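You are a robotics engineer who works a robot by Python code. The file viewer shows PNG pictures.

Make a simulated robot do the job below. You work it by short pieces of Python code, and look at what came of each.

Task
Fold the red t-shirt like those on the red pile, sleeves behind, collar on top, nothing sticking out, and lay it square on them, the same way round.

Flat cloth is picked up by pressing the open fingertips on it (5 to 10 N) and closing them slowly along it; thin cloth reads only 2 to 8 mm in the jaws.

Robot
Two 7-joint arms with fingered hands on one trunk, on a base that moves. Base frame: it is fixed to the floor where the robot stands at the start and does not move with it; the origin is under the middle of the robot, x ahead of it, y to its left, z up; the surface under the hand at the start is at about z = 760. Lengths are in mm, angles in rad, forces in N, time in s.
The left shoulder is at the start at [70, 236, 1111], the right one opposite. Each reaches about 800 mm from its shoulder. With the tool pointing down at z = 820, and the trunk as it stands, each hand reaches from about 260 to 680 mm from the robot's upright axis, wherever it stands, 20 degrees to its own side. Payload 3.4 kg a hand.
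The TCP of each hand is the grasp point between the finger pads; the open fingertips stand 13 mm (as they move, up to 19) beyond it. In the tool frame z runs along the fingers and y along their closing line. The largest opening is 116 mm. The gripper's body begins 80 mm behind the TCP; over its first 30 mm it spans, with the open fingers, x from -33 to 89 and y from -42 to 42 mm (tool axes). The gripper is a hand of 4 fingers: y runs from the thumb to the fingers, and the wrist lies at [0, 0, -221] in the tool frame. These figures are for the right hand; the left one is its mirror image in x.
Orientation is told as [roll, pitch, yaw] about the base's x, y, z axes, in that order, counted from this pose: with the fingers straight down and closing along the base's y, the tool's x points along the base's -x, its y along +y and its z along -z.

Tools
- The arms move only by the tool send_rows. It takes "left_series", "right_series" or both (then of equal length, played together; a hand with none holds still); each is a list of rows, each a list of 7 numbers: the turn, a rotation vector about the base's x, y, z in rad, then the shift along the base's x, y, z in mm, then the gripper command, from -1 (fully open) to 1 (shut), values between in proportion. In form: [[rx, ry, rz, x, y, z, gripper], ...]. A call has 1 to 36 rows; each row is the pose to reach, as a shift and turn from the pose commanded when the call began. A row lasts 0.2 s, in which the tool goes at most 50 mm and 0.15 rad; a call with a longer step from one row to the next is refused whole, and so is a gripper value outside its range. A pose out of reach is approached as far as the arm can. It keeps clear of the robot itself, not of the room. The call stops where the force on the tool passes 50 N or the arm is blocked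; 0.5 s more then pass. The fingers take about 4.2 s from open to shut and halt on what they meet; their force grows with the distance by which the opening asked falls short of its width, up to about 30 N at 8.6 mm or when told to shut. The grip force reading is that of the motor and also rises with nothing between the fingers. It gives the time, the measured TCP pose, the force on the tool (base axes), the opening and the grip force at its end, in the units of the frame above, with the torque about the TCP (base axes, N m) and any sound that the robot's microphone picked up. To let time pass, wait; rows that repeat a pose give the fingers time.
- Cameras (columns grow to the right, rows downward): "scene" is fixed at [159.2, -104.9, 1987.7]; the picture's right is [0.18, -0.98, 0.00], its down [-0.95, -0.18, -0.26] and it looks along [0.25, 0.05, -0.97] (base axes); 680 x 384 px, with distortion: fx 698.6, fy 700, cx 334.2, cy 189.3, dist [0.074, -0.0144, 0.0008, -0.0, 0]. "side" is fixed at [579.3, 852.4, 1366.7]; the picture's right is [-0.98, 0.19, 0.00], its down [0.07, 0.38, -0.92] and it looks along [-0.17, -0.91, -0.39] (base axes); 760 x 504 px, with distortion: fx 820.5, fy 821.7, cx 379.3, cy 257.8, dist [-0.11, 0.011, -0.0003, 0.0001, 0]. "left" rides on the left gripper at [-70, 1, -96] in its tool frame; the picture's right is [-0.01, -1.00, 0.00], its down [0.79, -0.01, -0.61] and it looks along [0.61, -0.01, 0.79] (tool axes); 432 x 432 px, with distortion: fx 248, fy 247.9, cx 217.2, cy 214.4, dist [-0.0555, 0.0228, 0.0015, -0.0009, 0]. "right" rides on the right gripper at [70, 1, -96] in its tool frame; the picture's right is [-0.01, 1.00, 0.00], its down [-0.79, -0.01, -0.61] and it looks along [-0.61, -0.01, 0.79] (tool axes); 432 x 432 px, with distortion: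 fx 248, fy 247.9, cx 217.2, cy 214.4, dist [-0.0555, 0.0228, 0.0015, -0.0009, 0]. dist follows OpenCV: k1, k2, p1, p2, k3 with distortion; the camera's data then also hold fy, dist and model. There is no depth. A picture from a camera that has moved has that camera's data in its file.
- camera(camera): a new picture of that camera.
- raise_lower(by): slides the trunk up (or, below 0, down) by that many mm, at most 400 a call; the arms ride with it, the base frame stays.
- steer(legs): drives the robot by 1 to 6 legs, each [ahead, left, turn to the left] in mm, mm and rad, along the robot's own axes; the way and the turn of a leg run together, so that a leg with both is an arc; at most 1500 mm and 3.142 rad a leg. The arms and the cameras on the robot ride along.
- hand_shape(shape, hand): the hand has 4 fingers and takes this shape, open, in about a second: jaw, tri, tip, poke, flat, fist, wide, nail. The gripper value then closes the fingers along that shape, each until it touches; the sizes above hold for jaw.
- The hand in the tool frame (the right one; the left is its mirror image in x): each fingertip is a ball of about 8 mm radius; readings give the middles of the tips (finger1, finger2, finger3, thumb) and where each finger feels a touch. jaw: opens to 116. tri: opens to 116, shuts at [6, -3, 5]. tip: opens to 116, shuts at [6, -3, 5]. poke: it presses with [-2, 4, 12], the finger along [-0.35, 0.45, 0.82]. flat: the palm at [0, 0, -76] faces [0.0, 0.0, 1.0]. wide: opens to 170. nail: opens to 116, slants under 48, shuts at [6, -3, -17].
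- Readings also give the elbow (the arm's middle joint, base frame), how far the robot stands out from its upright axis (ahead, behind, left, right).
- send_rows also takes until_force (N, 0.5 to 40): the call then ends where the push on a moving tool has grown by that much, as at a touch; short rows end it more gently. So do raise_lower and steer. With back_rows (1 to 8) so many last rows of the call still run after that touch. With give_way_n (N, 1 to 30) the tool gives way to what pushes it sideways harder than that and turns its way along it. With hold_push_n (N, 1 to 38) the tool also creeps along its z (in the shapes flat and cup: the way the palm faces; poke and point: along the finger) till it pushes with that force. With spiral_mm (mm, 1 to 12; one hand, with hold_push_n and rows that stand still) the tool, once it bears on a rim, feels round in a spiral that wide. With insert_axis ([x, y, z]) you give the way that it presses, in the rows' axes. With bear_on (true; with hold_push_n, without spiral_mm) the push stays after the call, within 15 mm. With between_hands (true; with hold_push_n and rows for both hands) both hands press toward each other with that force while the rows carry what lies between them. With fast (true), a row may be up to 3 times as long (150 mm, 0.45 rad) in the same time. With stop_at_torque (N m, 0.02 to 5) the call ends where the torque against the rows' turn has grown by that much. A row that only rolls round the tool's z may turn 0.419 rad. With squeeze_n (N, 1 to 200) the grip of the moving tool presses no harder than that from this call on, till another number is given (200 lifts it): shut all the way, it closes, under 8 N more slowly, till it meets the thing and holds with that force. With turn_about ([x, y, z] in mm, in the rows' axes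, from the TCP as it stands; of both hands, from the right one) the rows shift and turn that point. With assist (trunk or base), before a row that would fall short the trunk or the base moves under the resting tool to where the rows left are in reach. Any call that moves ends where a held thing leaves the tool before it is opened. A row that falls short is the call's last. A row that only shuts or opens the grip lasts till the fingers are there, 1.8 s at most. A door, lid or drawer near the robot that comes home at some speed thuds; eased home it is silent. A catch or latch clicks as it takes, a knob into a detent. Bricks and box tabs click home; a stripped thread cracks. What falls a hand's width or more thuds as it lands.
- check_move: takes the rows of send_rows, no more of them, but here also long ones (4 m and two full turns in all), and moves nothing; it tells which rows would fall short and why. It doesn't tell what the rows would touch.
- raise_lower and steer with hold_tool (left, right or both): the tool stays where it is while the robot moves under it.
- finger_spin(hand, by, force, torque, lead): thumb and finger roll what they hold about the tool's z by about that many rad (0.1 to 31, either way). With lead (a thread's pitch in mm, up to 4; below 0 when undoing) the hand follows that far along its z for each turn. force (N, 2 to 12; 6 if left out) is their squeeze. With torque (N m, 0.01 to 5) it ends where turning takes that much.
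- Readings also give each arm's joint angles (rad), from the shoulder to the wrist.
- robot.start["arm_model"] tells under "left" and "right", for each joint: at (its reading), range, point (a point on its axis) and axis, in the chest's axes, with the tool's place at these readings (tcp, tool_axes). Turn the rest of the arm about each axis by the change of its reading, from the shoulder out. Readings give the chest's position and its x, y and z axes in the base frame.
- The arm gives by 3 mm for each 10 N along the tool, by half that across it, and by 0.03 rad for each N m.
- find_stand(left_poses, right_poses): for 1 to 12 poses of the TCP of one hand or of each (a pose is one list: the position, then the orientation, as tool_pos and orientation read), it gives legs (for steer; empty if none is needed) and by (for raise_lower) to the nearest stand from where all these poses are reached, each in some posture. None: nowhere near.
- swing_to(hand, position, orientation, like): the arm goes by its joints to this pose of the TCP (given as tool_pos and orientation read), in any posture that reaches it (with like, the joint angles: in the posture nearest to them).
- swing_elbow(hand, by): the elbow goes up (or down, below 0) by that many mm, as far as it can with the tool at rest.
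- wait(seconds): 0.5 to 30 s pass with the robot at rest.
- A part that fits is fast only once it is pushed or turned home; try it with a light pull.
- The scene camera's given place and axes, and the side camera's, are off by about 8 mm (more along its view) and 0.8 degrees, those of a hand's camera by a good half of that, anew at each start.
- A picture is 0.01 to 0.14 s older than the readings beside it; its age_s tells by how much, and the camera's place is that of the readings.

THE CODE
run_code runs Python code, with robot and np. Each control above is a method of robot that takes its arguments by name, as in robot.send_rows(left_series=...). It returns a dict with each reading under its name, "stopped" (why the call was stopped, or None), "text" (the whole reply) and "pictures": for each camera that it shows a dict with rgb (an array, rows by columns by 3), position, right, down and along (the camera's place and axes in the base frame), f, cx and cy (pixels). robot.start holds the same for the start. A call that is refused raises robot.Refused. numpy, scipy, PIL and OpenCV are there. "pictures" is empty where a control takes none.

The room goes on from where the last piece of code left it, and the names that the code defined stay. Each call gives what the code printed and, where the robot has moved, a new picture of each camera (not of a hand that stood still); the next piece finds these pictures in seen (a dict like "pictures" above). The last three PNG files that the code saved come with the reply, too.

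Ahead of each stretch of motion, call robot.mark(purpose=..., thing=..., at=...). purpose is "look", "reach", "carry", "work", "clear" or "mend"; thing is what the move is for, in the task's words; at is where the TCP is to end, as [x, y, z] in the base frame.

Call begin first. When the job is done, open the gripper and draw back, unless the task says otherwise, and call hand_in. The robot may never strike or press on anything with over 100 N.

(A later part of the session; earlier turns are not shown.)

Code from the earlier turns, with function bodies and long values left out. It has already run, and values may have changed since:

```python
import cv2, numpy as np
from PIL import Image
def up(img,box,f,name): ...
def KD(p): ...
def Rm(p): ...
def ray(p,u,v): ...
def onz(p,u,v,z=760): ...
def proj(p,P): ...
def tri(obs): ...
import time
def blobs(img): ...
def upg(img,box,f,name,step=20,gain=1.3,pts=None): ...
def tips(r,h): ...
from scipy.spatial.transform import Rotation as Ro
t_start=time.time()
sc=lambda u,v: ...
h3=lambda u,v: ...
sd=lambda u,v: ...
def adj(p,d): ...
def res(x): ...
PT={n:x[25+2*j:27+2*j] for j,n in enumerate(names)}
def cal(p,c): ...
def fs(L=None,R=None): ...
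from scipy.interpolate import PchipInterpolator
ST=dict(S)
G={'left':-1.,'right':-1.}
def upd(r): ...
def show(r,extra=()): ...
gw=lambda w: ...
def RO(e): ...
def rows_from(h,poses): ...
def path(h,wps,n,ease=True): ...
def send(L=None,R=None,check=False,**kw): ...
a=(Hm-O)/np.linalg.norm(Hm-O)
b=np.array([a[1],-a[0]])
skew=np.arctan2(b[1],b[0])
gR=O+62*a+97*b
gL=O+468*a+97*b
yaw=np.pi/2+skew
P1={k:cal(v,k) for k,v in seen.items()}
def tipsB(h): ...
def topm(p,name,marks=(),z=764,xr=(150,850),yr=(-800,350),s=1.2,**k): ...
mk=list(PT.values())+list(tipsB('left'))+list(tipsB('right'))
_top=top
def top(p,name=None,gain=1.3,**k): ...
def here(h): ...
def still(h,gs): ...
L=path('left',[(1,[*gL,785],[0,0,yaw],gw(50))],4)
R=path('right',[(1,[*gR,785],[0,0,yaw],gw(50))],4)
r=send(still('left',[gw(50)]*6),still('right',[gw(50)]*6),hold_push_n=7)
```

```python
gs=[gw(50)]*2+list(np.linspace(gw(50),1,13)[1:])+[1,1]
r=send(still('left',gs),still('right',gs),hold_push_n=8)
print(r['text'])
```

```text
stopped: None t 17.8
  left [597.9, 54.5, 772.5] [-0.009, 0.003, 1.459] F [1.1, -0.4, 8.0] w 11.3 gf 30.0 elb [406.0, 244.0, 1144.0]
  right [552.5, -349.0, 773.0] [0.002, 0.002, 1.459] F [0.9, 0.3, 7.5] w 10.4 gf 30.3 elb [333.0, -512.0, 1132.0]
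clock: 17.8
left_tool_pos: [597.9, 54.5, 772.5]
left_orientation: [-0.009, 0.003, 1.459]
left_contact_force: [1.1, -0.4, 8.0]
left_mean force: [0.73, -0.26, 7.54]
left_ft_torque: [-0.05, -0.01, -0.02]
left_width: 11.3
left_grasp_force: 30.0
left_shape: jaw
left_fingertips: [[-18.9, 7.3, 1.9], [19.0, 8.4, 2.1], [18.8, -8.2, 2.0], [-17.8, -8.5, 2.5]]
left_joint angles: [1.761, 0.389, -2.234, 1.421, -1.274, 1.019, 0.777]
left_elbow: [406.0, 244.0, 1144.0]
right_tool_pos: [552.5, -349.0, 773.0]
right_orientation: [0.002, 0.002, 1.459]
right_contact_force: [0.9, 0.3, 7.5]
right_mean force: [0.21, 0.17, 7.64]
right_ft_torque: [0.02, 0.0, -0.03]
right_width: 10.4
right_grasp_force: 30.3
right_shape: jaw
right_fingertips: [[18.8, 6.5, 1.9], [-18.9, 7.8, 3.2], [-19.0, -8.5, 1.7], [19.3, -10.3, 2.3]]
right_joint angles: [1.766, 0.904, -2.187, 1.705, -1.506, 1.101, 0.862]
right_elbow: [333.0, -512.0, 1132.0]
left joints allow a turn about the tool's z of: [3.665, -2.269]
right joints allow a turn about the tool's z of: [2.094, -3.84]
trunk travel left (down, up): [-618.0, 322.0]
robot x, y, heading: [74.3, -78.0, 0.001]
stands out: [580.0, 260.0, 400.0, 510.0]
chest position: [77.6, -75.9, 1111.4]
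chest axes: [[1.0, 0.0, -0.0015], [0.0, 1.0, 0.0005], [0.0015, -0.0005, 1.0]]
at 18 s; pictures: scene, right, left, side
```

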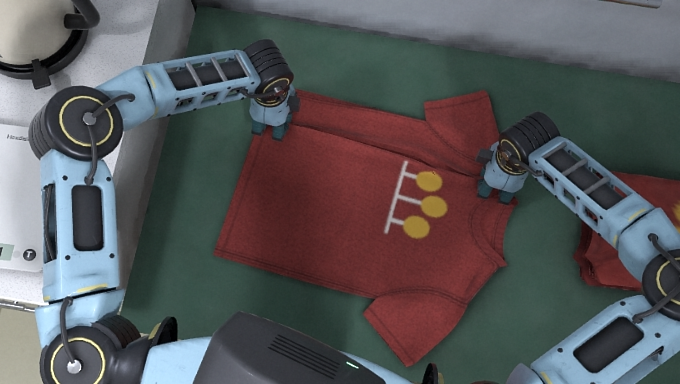

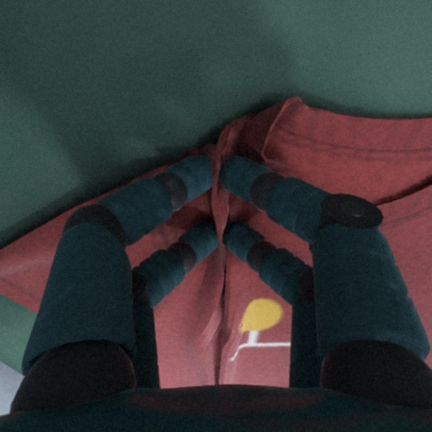

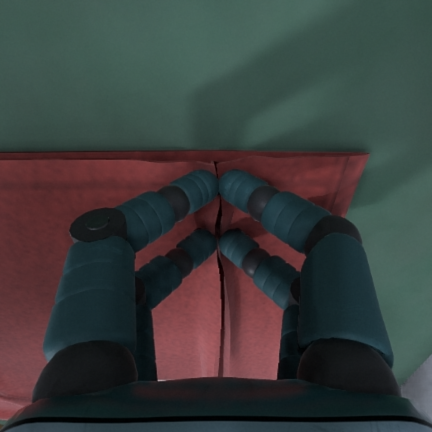

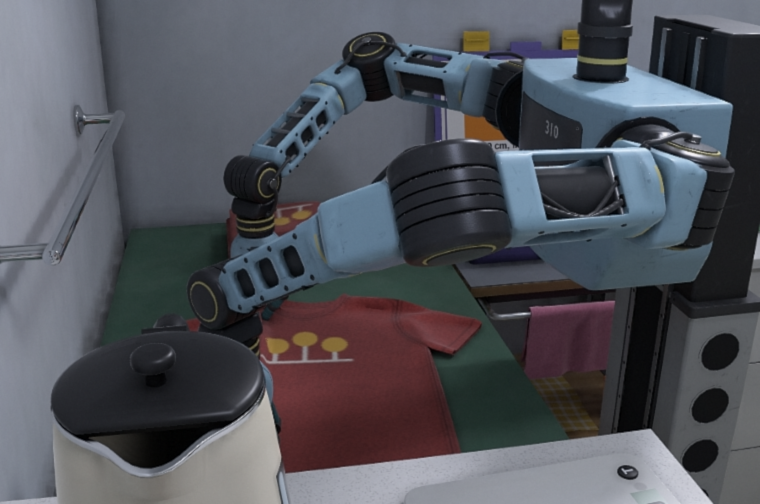

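```python
upg(seen['left']['rgb'],(100,120,400,300),4,'a.png',gain=1.8)
upg(seen['right']['rgb'],(100,70,400,300),4,'b.png',gain=2.2)
topm(cal(seen['scene'],'scene'),'c.png',list(PT.values()))
```

```text
at 18 s; pictures: a.png, b.png, c.png
```

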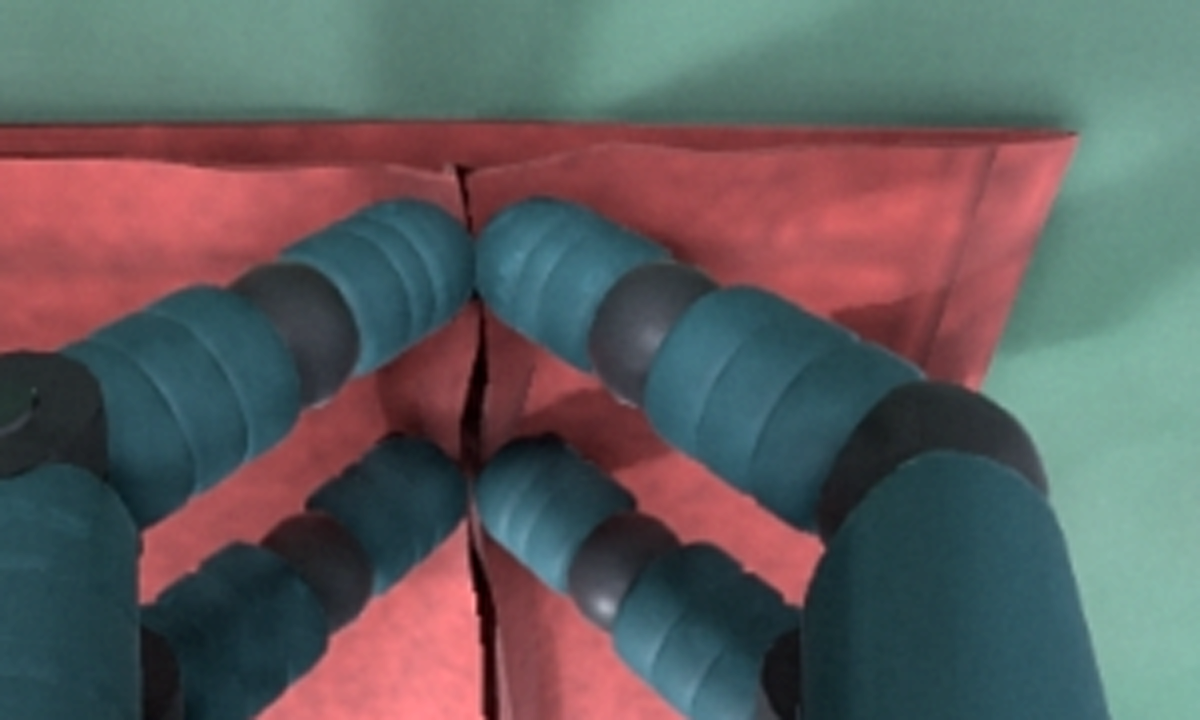

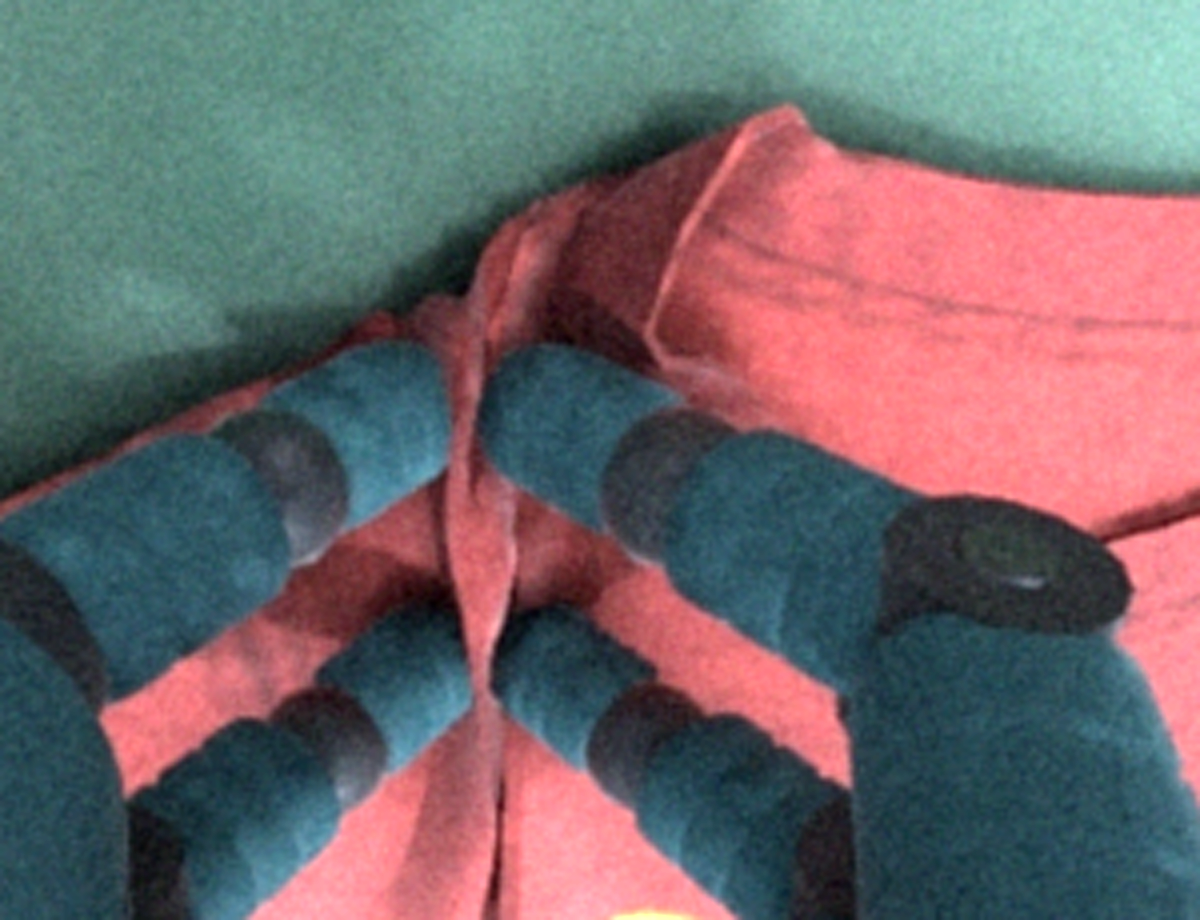

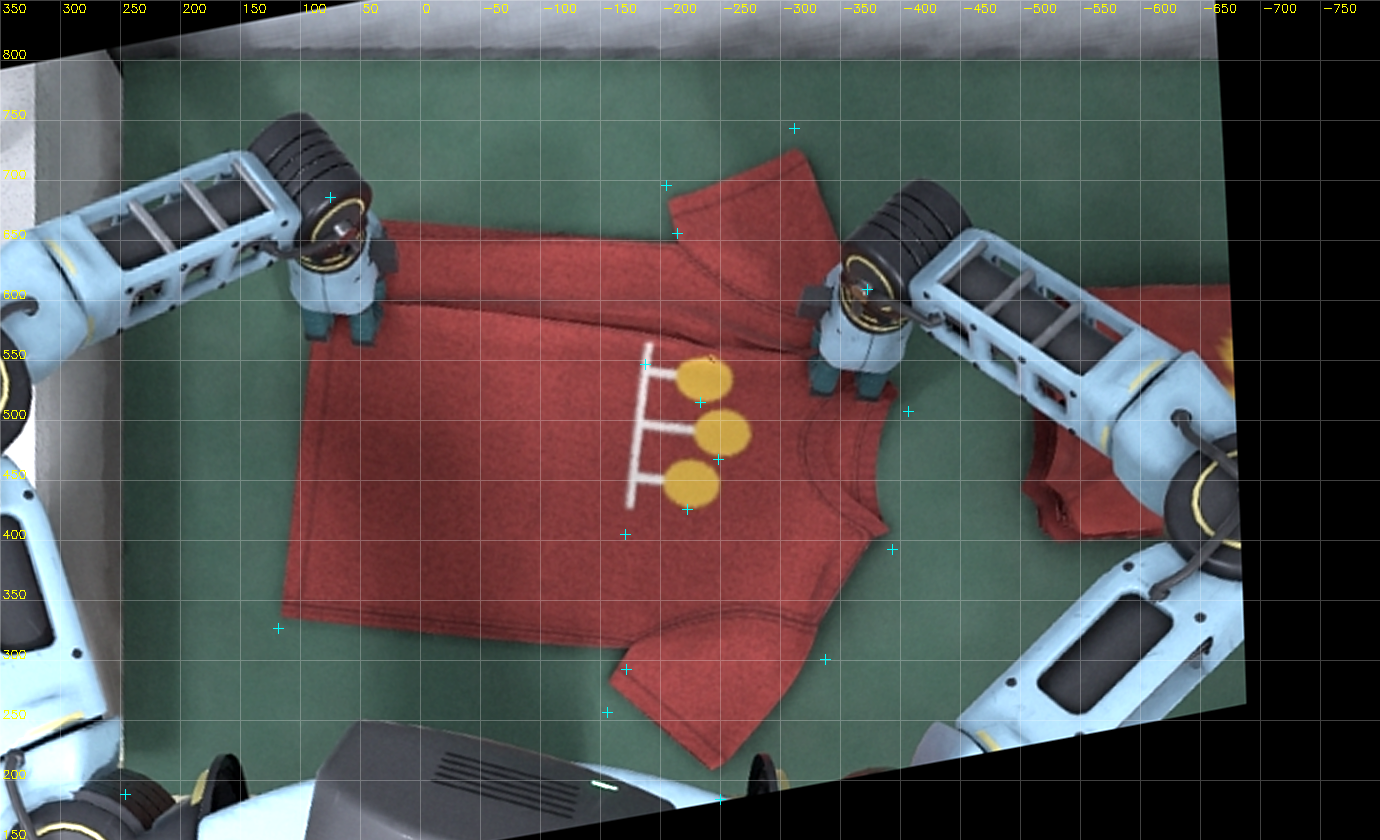

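```python
robot.mark(purpose='mend',thing='red t-shirt',at=[gL[0],gL[1],815])
gs=list(np.linspace(1,gw(52),7)[1:])
r=send(still('left',gs),still('right',gs),hold_push_n=5)
L=path('left',[(.4,[*gL,800],[0,0,yaw],gw(52)),(1,[660,50,820],[0,0,yaw],gw(52))],6)
R=path('right',[(.4,[*gR,800],[0,0,yaw],gw(52)),(1,[690,-308,820],[0,0,yaw],gw(52))],6)
send(L,R,check=True)
```

```text
stopped: None t 20.5
  left [598.2, 54.4, 772.3] [-0.004, 0.002, 1.459] F [-0.2, -0.1, -0.1] w 28.3 gf 13.2 elb [406.0, 244.0, 1144.0]
  right [552.6, -349.2, 773.1] [0.005, 0.004, 1.459] F [0.0, 0.7, 0.4] w 27.9 gf 16.1 elb [332.0, -512.0, 1132.0]
every row is in reach
left fingertips at the last pose, as now bent (base frame): [[658.0, 69.0, 825.0], [649.0, 32.0, 824.0], [664.0, 30.0, 824.0], [674.0, 67.0, 822.0]]
right fingertips at the last pose, as now bent (base frame): [[682.0, -326.0, 824.0], [684.0, -288.0, 823.0], [700.0, -290.0, 823.0], [699.0, -327.0, 822.0]]
at 21 s; pictures: scene, right, left, side
```

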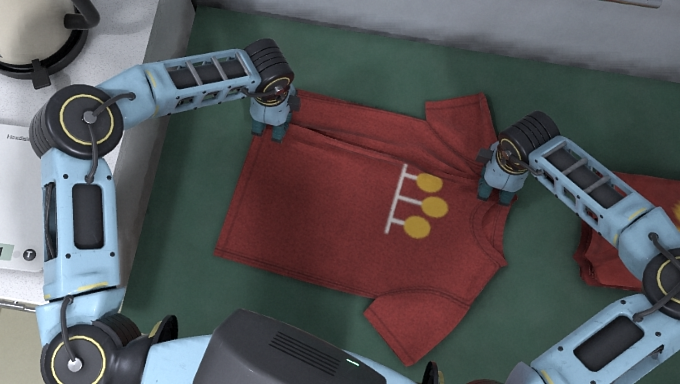

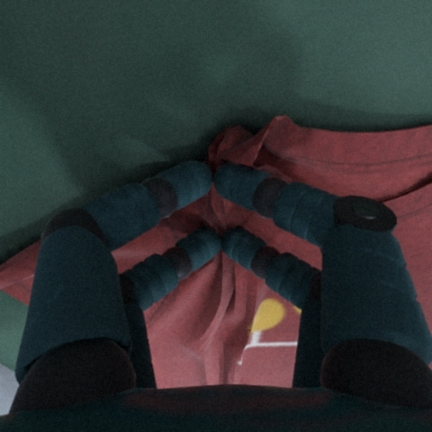

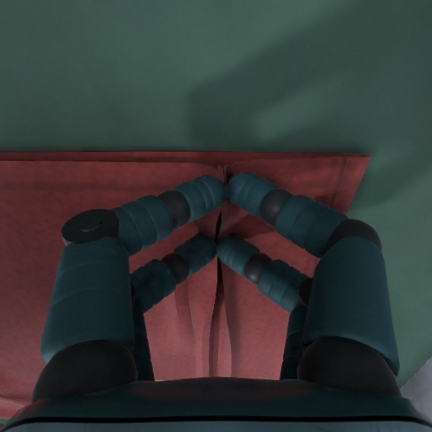

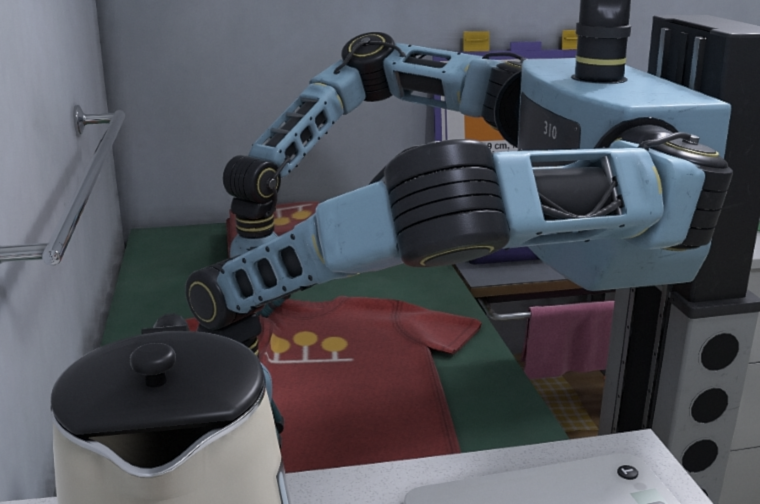

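```python
print(r['text'])
L=path('left',[(1,[*gL,781],[0,0,yaw],gw(52))],4)
R=path('right',[(1,[*gR,781],[0,0,yaw],gw(52))],4)
r=send(L,R);print(r['left_fingertips'],r['right_fingertips'])
```

```text
clock: 20.5
left_tool_pos: [598.2, 54.4, 772.3]
left_orientation: [-0.004, 0.002, 1.459]
left_contact_force: [-0.2, -0.1, -0.1]
left_mean force: [0.7, -0.21, 6.91]
left_ft_torque: [-0.02, -0.02, 0.0]
left_width: 28.3
left_grasp_force: 13.2
left_shape: jaw
left_fingertips: [[-18.9, 3.8, -5.4], [18.8, 7.9, -2.7], [19.5, -6.4, -2.9], [-19.3, -11.7, -2.1]]
left_joint angles: [1.763, 0.389, -2.232, 1.422, -1.272, 1.025, 0.778]
left_elbow: [406.0, 244.0, 1144.0]
right_tool_pos: [552.6, -349.2, 773.1]
right_orientation: [0.005, 0.004, 1.459]
right_contact_force: [0.0, 0.7, 0.4]
right_mean force: [0.14, 0.56, 6.37]
right_ft_torque: [-0.07, 0.02, -0.01]
right_width: 27.9
right_grasp_force: 16.1
right_shape: jaw
right_fingertips: [[19.2, 5.8, -4.2], [-18.7, 8.4, -2.7], [-18.8, -8.1, -2.5], [18.3, -12.1, -2.3]]
right_joint angles: [1.768, 0.908, -2.185, 1.71, -1.506, 1.107, 0.864]
right_elbow: [332.0, -512.0, 1132.0]
left joints allow a turn about the tool's z of: [3.665, -2.269]
right joints allow a turn about the tool's z of: [2.094, -3.84]
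trunk travel left (down, up): [-618.0, 322.0]
robot x, y, heading: [74.2, -78.0, 0.001]
stands out: [580.0, 260.0, 400.0, 510.0]
chest position: [79.5, -75.9, 1111.1]
chest axes: [[1.0, 0.0001, -0.0034], [-0.0001, 1.0, 0.0006], [0.0034, -0.0006, 1.0]]
stopped: None t 23.5
  left [598.7, 54.2, 781.7] [-0.005, 0.002, 1.459] F [0.2, 0.3, -1.1] w 26.2 gf 0.0 elb [405.0, 246.0, 1149.0]
  right [552.3, -349.9, 781.1] [-0.003, 0.0, 1.459] F [0.0, 0.1, 0.1] w 11.9 gf 0.7 elb [329.0, -515.0, 1135.0]
[[-19.0, 20.8, 5.1], [19.0, 21.4, 5.0], [18.7, -20.3, 4.8], [-18.0, -22.7, 4.8]] [[19.0, 13.1, 3.8], [-19.5, 13.0, 4.4], [-18.6, -12.7, 3.8], [17.1, -13.9, 5.1]]
at 24 s; pictures: scene, right, left, side
```

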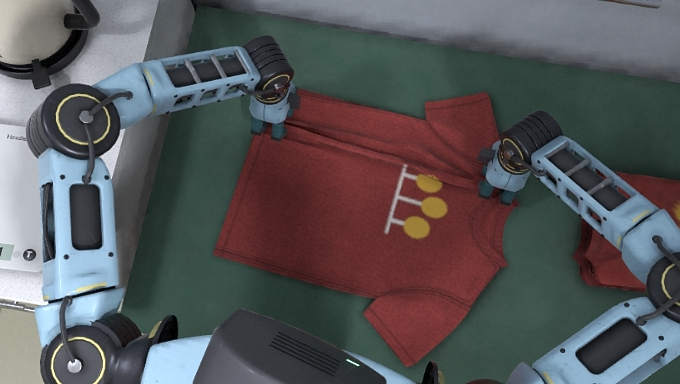

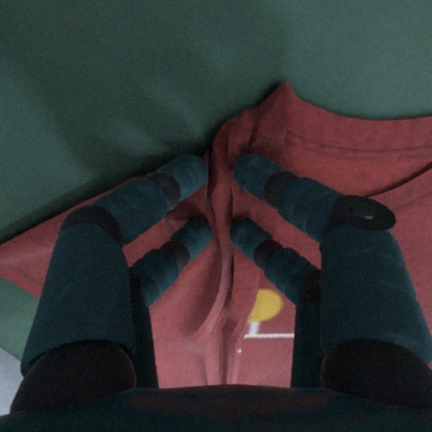

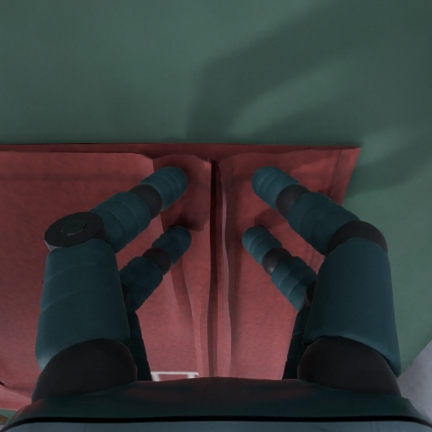

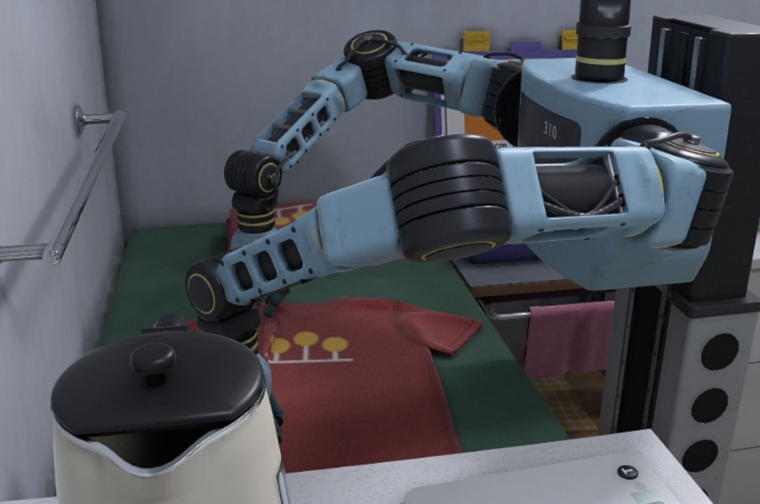

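```python
CL=cal(seen['left'],'left');CS=cal(seen['scene'],'scene');CR=cal(seen['right'],'right')
print('hem corner',onz(CL,361,147,762),'edge',onz(CL,337,218,762),'hem',onz(CL,0,144,762))
print('sleeve',onz(CS,488,92,762),onz(CS,426,102,762),onz(CS,428,121,762),onz(CR,0,244,762),onz(CR,283,81,762))
hc=onz(CL,361,147,762)[:2]; st=onz(CS,488,92,762)[:2]
pL=hc-30*a-10*b; pR=st+6*a-27*b
print(pL,pR)
robot.mark(purpose='reach',thing='red t-shirt',at=[pL[0],pL[1],775])
L=path('left',[(.35,[gL[0]+4,gL[1],808],[0,0,yaw],gw(48)),(1,[*pL,812],[0,0,yaw],gw(48))],9)
R=path('right',[(.35,[gR[0]+6,gR[1],812],[0,0,yaw],gw(48)),(1,[*pR,812],[0,0,yaw],gw(48))],9)
send(L,R,check=True)
```

```text
hem corner [674.31298672  73.44307605 762.        ] edge [670.49345507  27.0315206  762.        ] hem [491.36105493  95.03487132 762.        ]
sleeve [ 723.94602742 -321.62692152  762.        ] [ 684.19153034 -210.98609231  762.        ] [ 647.84975811 -219.84821298  762.        ] [ 700.5347444  -325.47609466  762.        ] [ 518.00054132 -398.82365892  762.        ]
[661.00484087  44.75696   ] [ 697.79137333 -312.63058508]
every row is in reach
left fingertips at the last pose, as now bent (base frame): [[634.0, 67.0, 807.0], [630.0, 29.0, 807.0], [687.0, 22.0, 807.0], [693.0, 60.0, 807.0]]
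right fingertips at the last pose, as now bent (base frame): [[683.0, -330.0, 807.0], [688.0, -292.0, 807.0], [713.0, -295.0, 807.0], [710.0, -332.0, 806.0]]
at 24 s; pictures: scene, left, side
```

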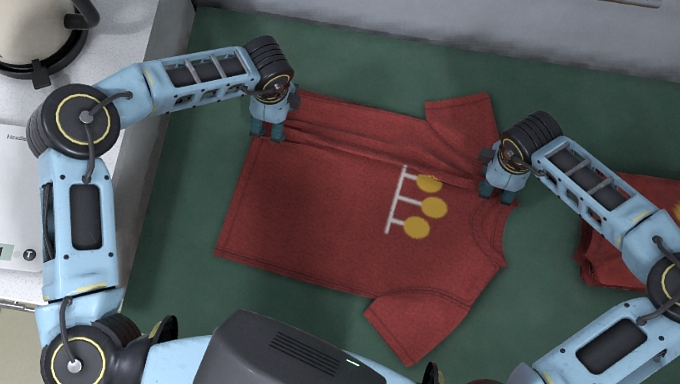

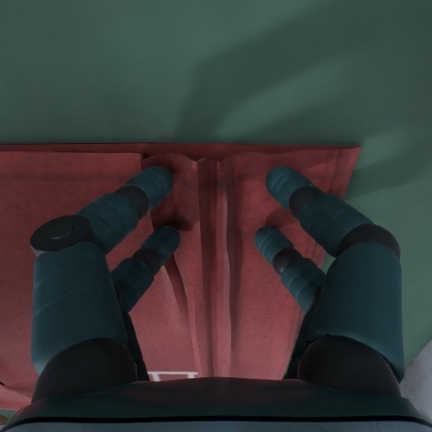

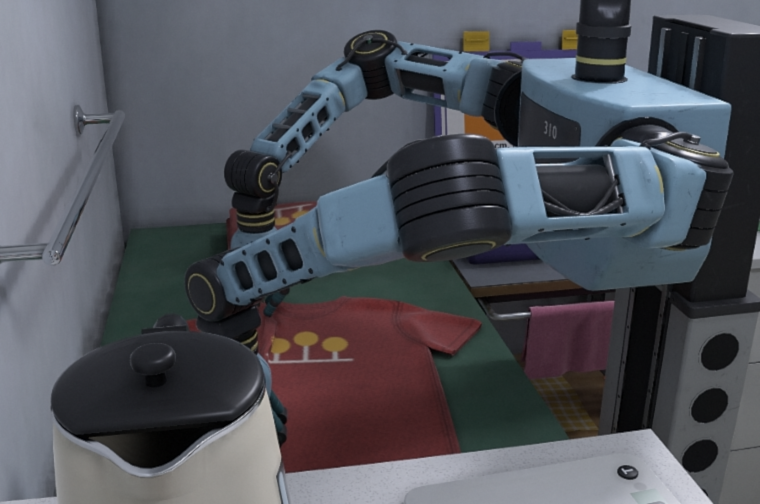

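```python
pL=hc-31*a-17*b; pR=np.array([691.,-311.])
L=path('left',[(.35,[gL[0]+4,gL[1],803],[0,0,yaw],gw(44)),(1,[*pL,792],[0,0,yaw],gw(44))],10)
R=path('right',[(.35,[gR[0]+8,gR[1],808],[0,0,yaw],gw(48)),(1,[*pR,792],[0,0,yaw],gw(48))],10)
r=send(L,R)
def cams(*ks): return {k:cal(robot.camera(camera=k)['pictures'][k],k) for k in ks}
def under(h,name,z=762,gain=1.7):
    p=cams(h)[h];t=tipsB(h);t[:,2]=z
    upg(p['rgb'],(40,40,392,330),3,name,gain=gain,pts=proj(p,t));return p
under('left','a.png');under('right','b.png',gain=2.2)
```

```text
stopped: None t 26.5
  left [653.2, 44.4, 791.8] [0.009, -0.003, 1.459] F [-0.1, 0.4, -0.2] w 44.2 gf 0.0 elb [417.0, 204.0, 1126.0]
  right [691.8, -310.5, 791.3] [0.0, 0.0, 1.459] F [-0.4, 0.1, 0.4] w 46.8 gf 0.0 elb [408.0, -395.0, 1100.0]
at 27 s; pictures: scene, right, left, side, a.png, b.png
```

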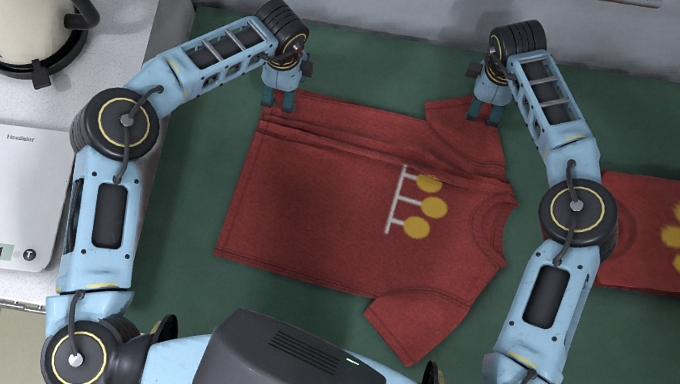

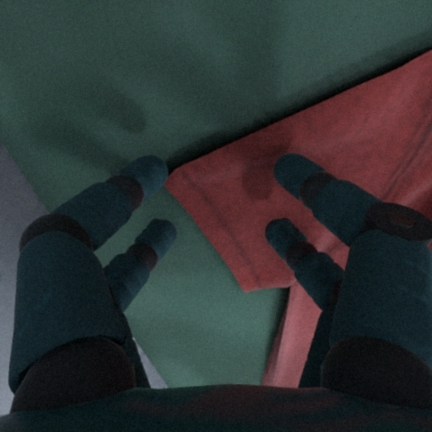

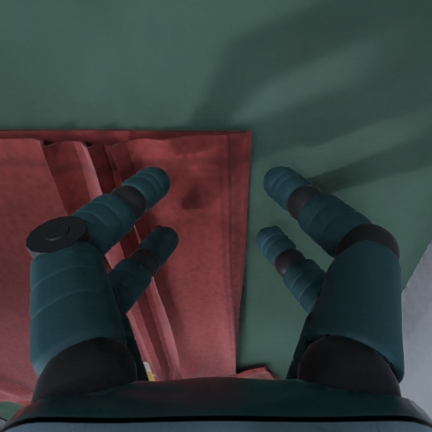

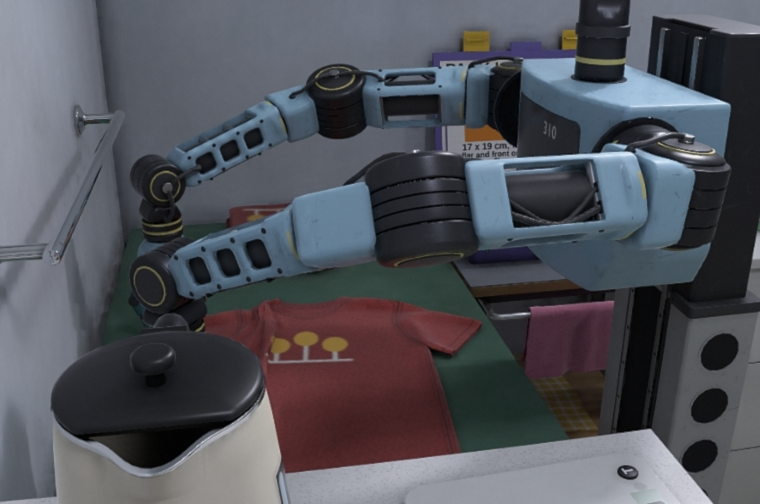

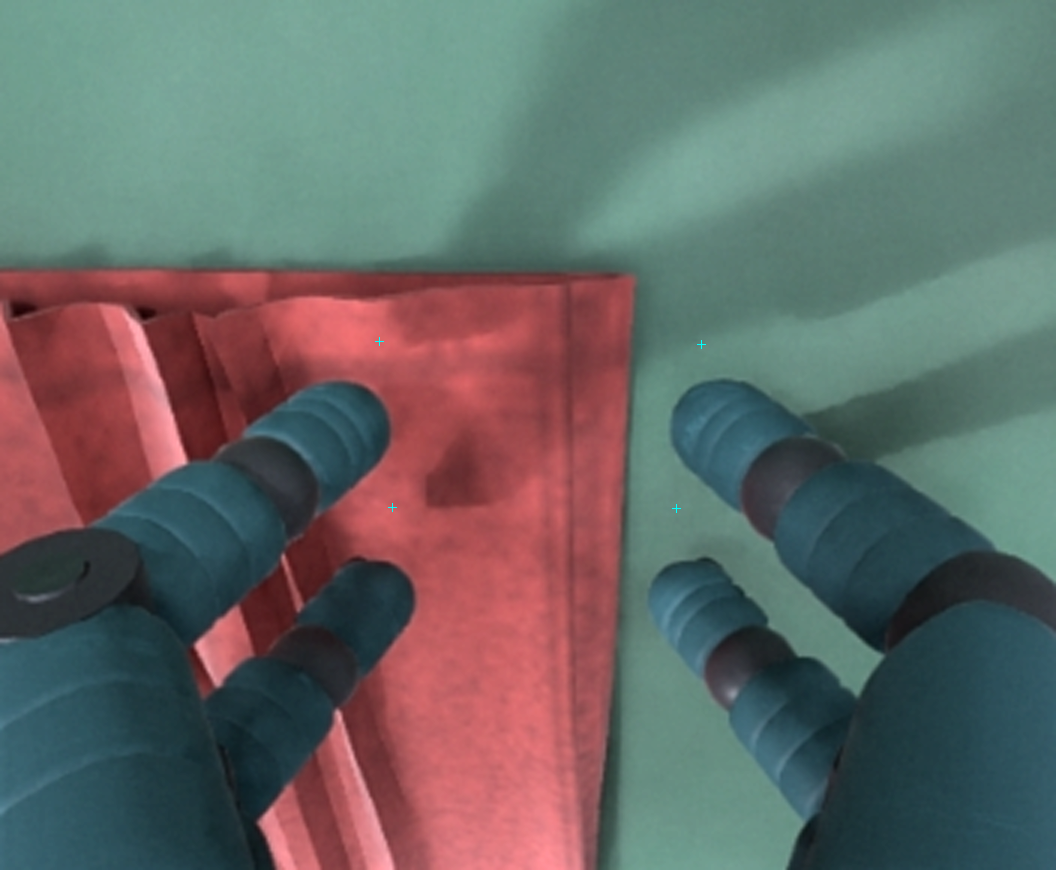

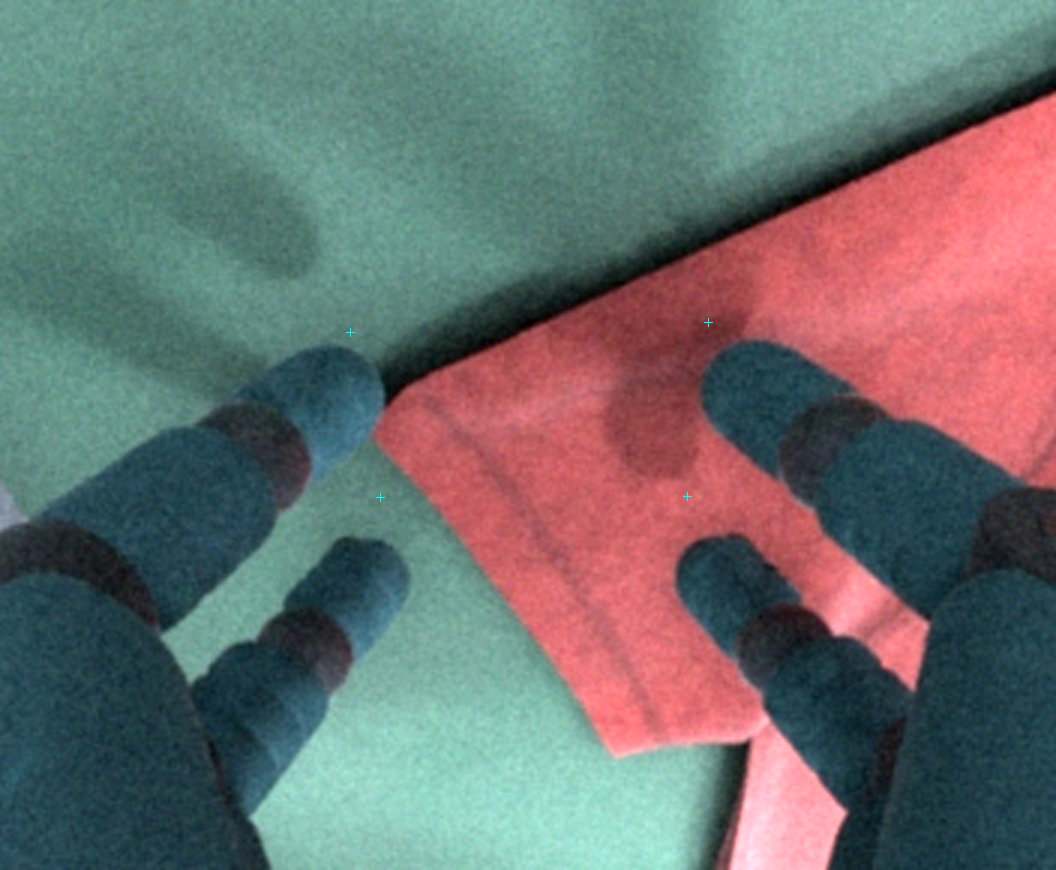

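```python
pR=np.array([688.,-305.])
def pinch_rows(p,e,w0,shift,n=12,z=778,pre=5):
    p=np.array([p[0],p[1],z],float);sh=np.array([shift[0],shift[1],0.])
    rows=[(p,e,gw(w0))]*pre
    for k in range(1,n+1): rows.append((p+sh*k/n,e,gw(w0)+(1-gw(w0))*k/n))
    return rows+[(p+sh,e,1.)]
L=path('left',[(1,[*pL,778],[0,0,yaw],gw(44))],3);R=path('right',[(1,[*pR,778],[0,0,yaw],gw(48))],3)
r=send(L,R)
r=send(pinch_rows(pL,[0,0,yaw],44,-11*b,z=ST['left_tool_pos'][2]),pinch_rows(pR,[0,0,yaw],48,-10*b,z=ST['right_tool_pos'][2]),hold_push_n=6)
print(r['left_fingertips'],r['right_fingertips'])
c=cams('left','right')
upg(c['left']['rgb'],(100,100,340,300),4,'a.png',gain=1.8);upg(c['right']['rgb'],(100,100,340,300),4,'b.png',gain=2.2)
```

```text
stopped: None t 27.6
  left [654.2, 44.2, 777.9] [-0.002, 0.002, 1.459] F [0.6, 0.4, 0.2] w 44.2 gf 0.2 elb [417.0, 204.0, 1119.0]
  right [687.8, -305.1, 778.5] [-0.003, 0.002, 1.459] F [0.2, 0.3, 0.5] w 46.8 gf 0.1 elb [407.0, -395.0, 1095.0]
stopped: None t 35.0
  left [644.8, 45.8, 772.2] [-0.005, 0.002, 1.459] F [4.0, 0.6, 6.1] w 12.5 gf 30.1 elb [416.0, 211.0, 1120.0]
  right [679.3, -303.6, 772.4] [0.0, -0.003, 1.457] F [2.8, -0.3, 6.9] w 11.5 gf 29.8 elb [405.0, -402.0, 1095.0]
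[[-18.7, 7.1, 1.7], [18.7, 8.0, 1.7], [19.5, -9.4, 2.2], [-18.9, -10.5, 2.2]] [[18.5, 5.4, 1.9], [-18.6, 6.4, 2.0], [-18.9, -9.0, 1.9], [19.4, -9.8, 2.4]]
at 35 s; pictures: scene, right, left, side, a.png, b.png
```

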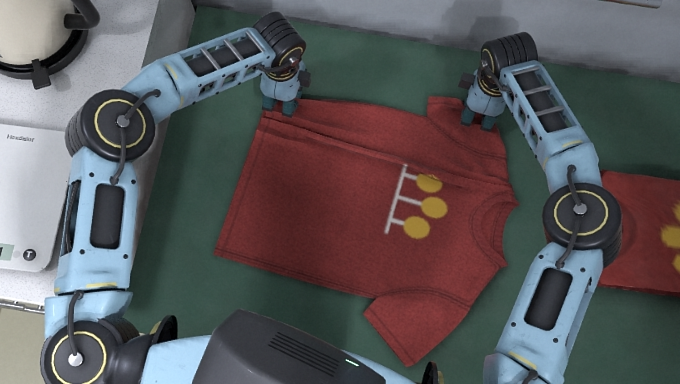

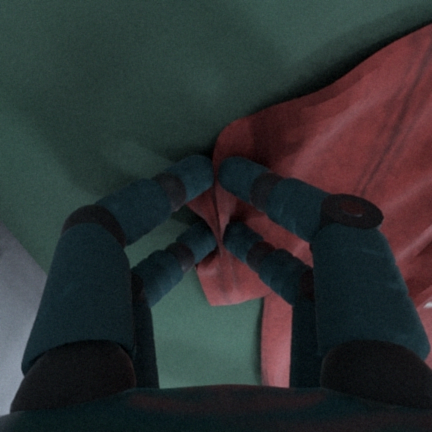

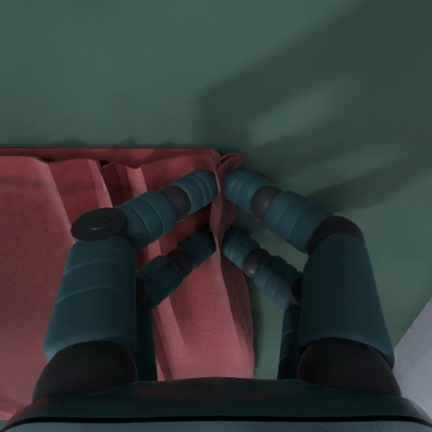

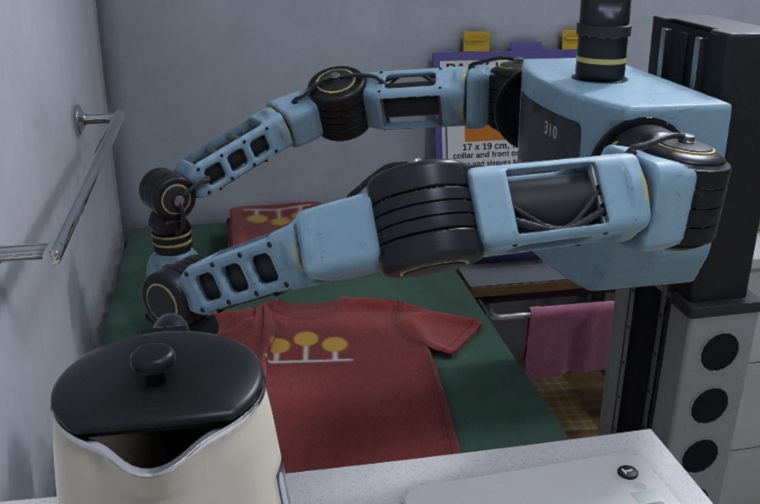

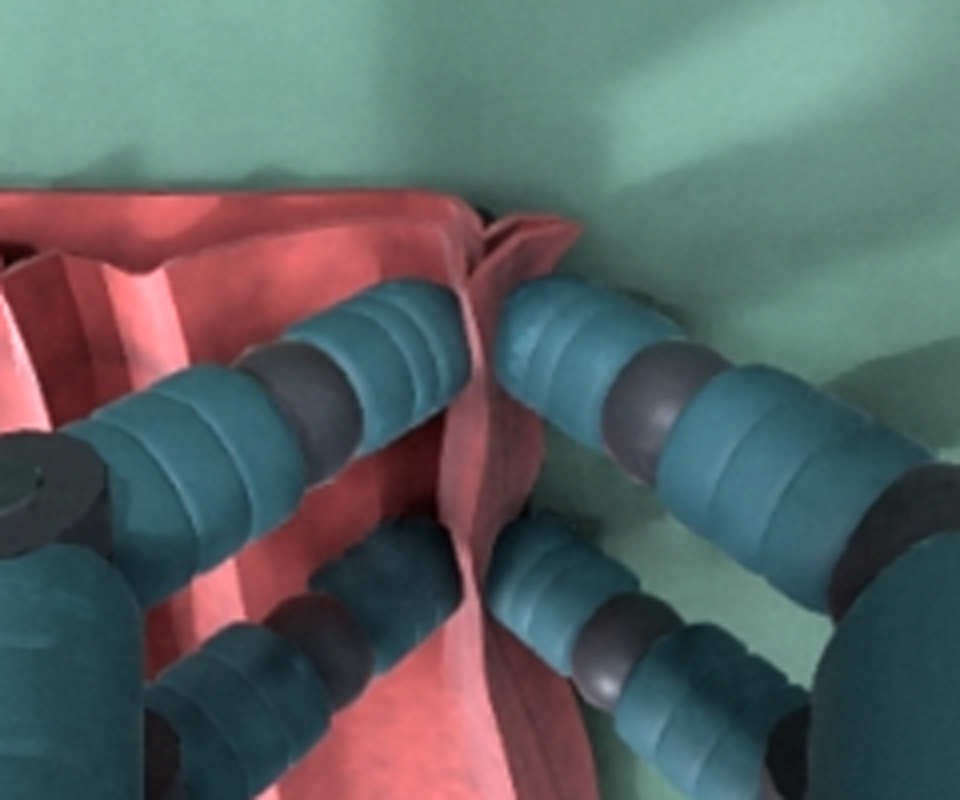

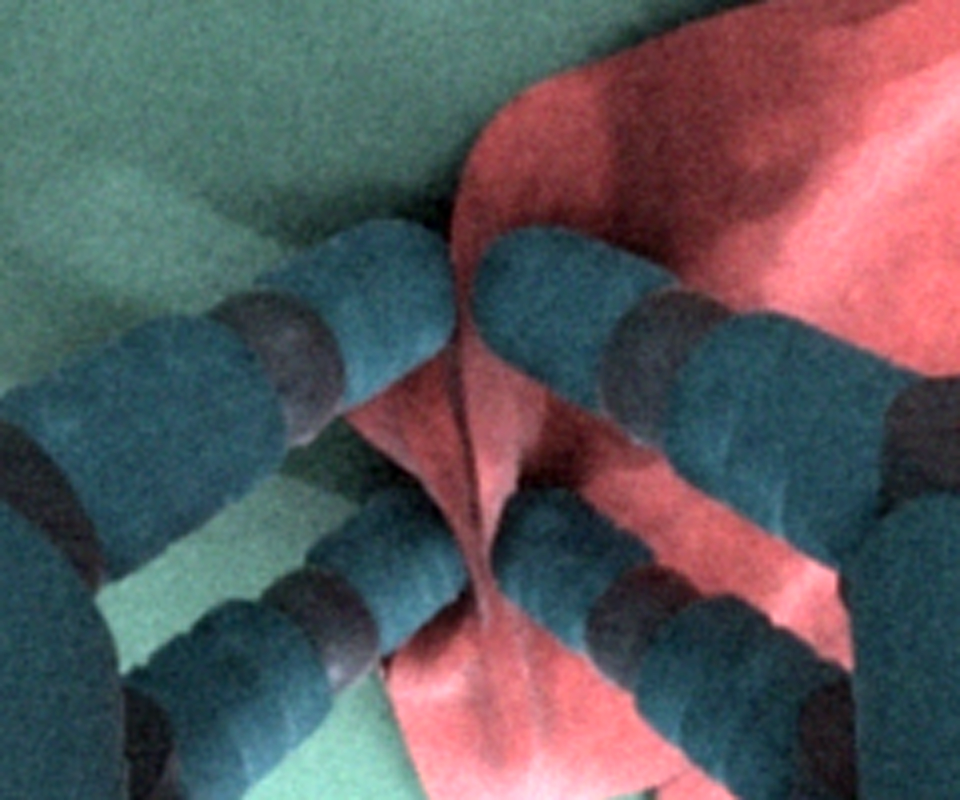

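```python
def ori(th,sk,base=np.pi/2):
    ax=np.array([-np.sin(sk),np.cos(sk),0.])
    return Ro.from_rotvec(-th*ax)*Ro.from_euler('z',base+sk)
def pair(pl,psi,sk,D=342,dv=82):
    aa=np.array([-np.sin(sk),np.cos(sk),0.]);bb=np.array([np.cos(sk),np.sin(sk),0.])
    return np.array(pl)-D*aa+dv*(np.cos(psi)*bb+np.sin(psi)*np.array([0,0,1.]))
pl0=np.array(ST['left_tool_pos']);pr0=np.array(ST['right_tool_pos'])
n=26;t=np.arange(1,n+1)/n;t=0.35*t+0.65*(0.5-0.5*np.cos(np.pi*t))
f=PchipInterpolator([0,.12,.4,.75,1],np.array([[*pl0,0,skew],[632,48,822,0.05,skew],[612,58,960,0.3,skew],[645,70,1130,0.62,-.07],[704,74,1208,0.8,-.04]]),axis=0)
L=[];R=[]
for q in f(t):
    h=q[2]-pl0[2];psi=np.pi/2*(1-np.exp(-h/90))/(1-np.exp(-436/90));w=min(1,h/150)
    L.append((q[:3],ori(q[3],q[4]),1.));R.append((pair(q[:3],psi,q[4],343.3-2.3*w,73.5+8.5*w),ori(q[3],q[4]),1.))
print(np.round([x[0] for x in R[::3]]),R[-1][0])
send(L,R,check=True)
```

```text
[[ 677. -303.  786.]
 [ 661. -301.  848.]
 [ 628. -294.  927.]
 [ 595. -285. 1012.]
 [ 587. -278. 1093.]
 [ 606. -273. 1172.]
 [ 632. -269. 1229.]
 [ 661. -268. 1266.]
 [ 685. -267. 1286.]] [ 690.36590886 -266.72732729 1289.99999997]
every row is in reach
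left fingertips at the last pose, as now bent (base frame): [[699.0, 93.0, 1199.0], [697.0, 55.0, 1199.0], [709.0, 55.0, 1211.0], [711.0, 93.0, 1212.0]]
right fingertips at the last pose, as now bent (base frame): [[685.0, -286.0, 1282.0], [686.0, -248.0, 1281.0], [697.0, -248.0, 1293.0], [697.0, -286.0, 1293.0]]
at 35 s; pictures: scene, side
```

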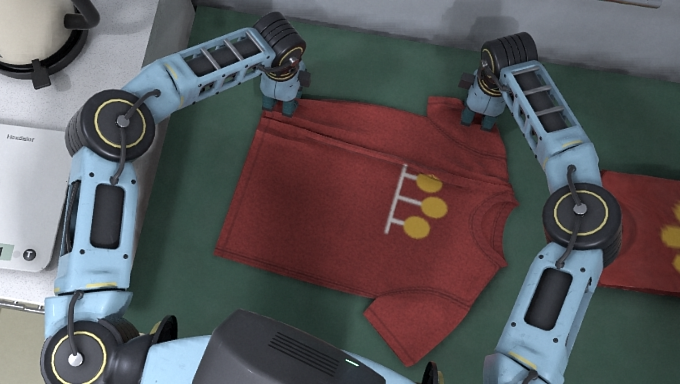

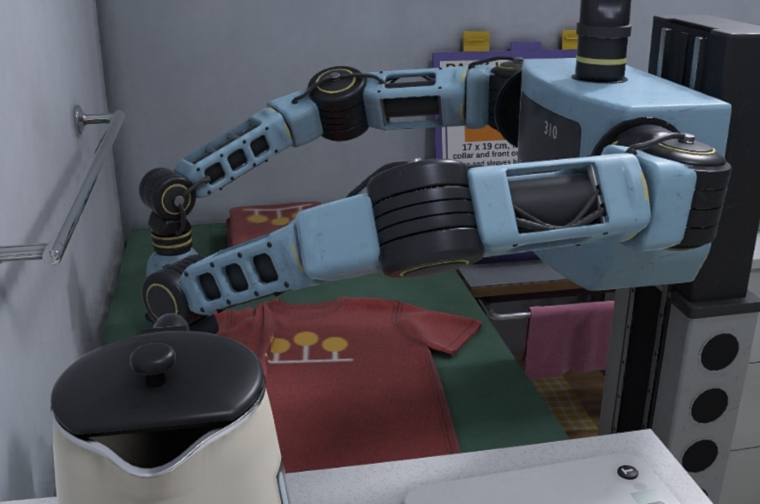

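```python
robot.mark(purpose='work',thing='red t-shirt',at=[704,74,1208])
r=send(L,R)
print(time.time()-t_start)
```

```text
stopped: None t 40.9
  left [702.3, 74.8, 1206.1] [-0.803, -0.004, 1.534] F [-1.3, -0.3, 0.4] w 11.6 gf 30.0 elb [318.0, 278.0, 1291.0]
  right [689.1, -266.6, 1288.2] [-0.796, -0.003, 1.525] F [1.4, -0.2, -0.8] w 11.3 gf 30.1 elb [321.0, -424.0, 1291.0]
1051.9010300636292
at 41 s; pictures: scene, right, left, side
```

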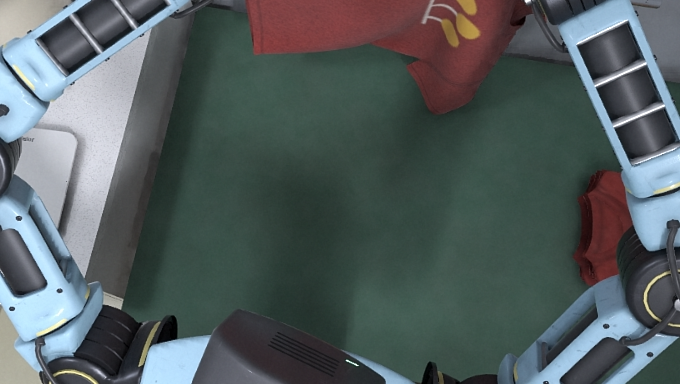

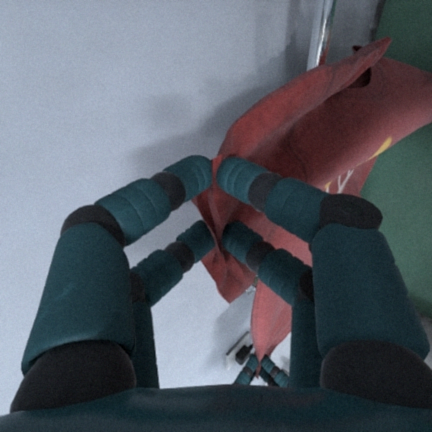

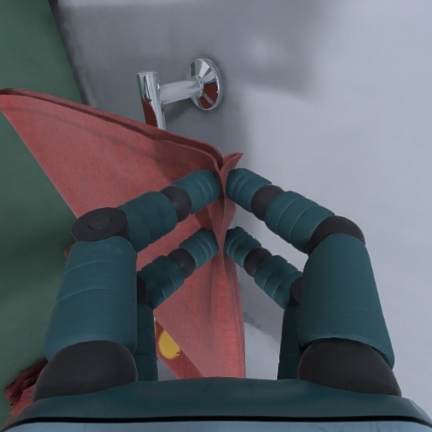

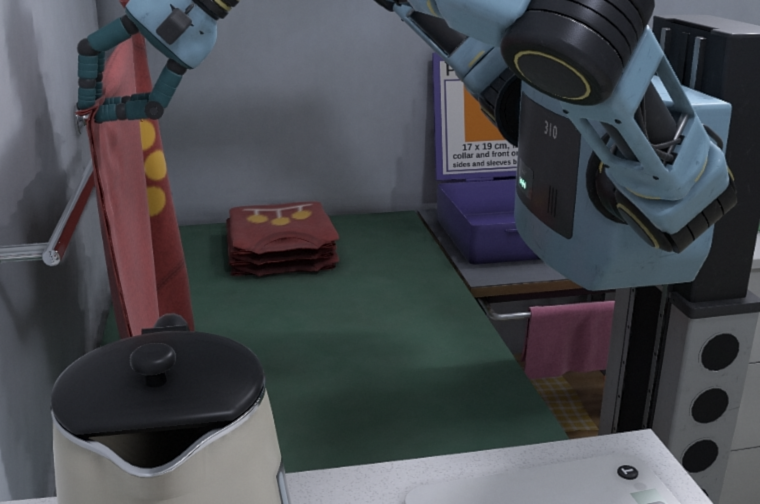

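```python
C={k:cal(v,k) for k,v in seen.items()}
for z in(762,780,800): print(z,onz(C['scene'],437,114,z).round(),onz(C['scene'],407,66,z+50).round())
print('hem',tri([(C['scene'],254,54),(C['left'],0,92)]))
print('pile',[onz(C['side'],u,v,815).round() for u,v in[(229,207),(320,202),(339,239),(229,247)]])
upg(seen['scene']['rgb'],(220,0,560,140),4,'a.png',gain=1.6)
upg(seen['side']['rgb'],(40,0,360,360),3,'b.png',gain=1.6)
top(C['side'],'c.png',z=815,xr=(350,700),yr=(-850,-400),s=2.4,gain=1.8)
PILE0=C
```

```text
762 [ 664. -234.  762.] [ 725. -163.  812.]
780 [ 657. -232.  780.] [ 717. -163.  830.]
800 [ 649. -230.  800.] [ 707. -162.  850.]
hem (array([674.53084279,  96.64335014, 874.7752128 ]), [array([ 2.4, -1.8]), array([-5.6, -2.9])])
pile [array([ 595., -752.,  815.]), array([ 406., -749.,  815.]), array([ 396., -532.,  815.]), array([ 598., -529.,  815.])]
at 41 s; pictures: a.png, b.png, c.png
```

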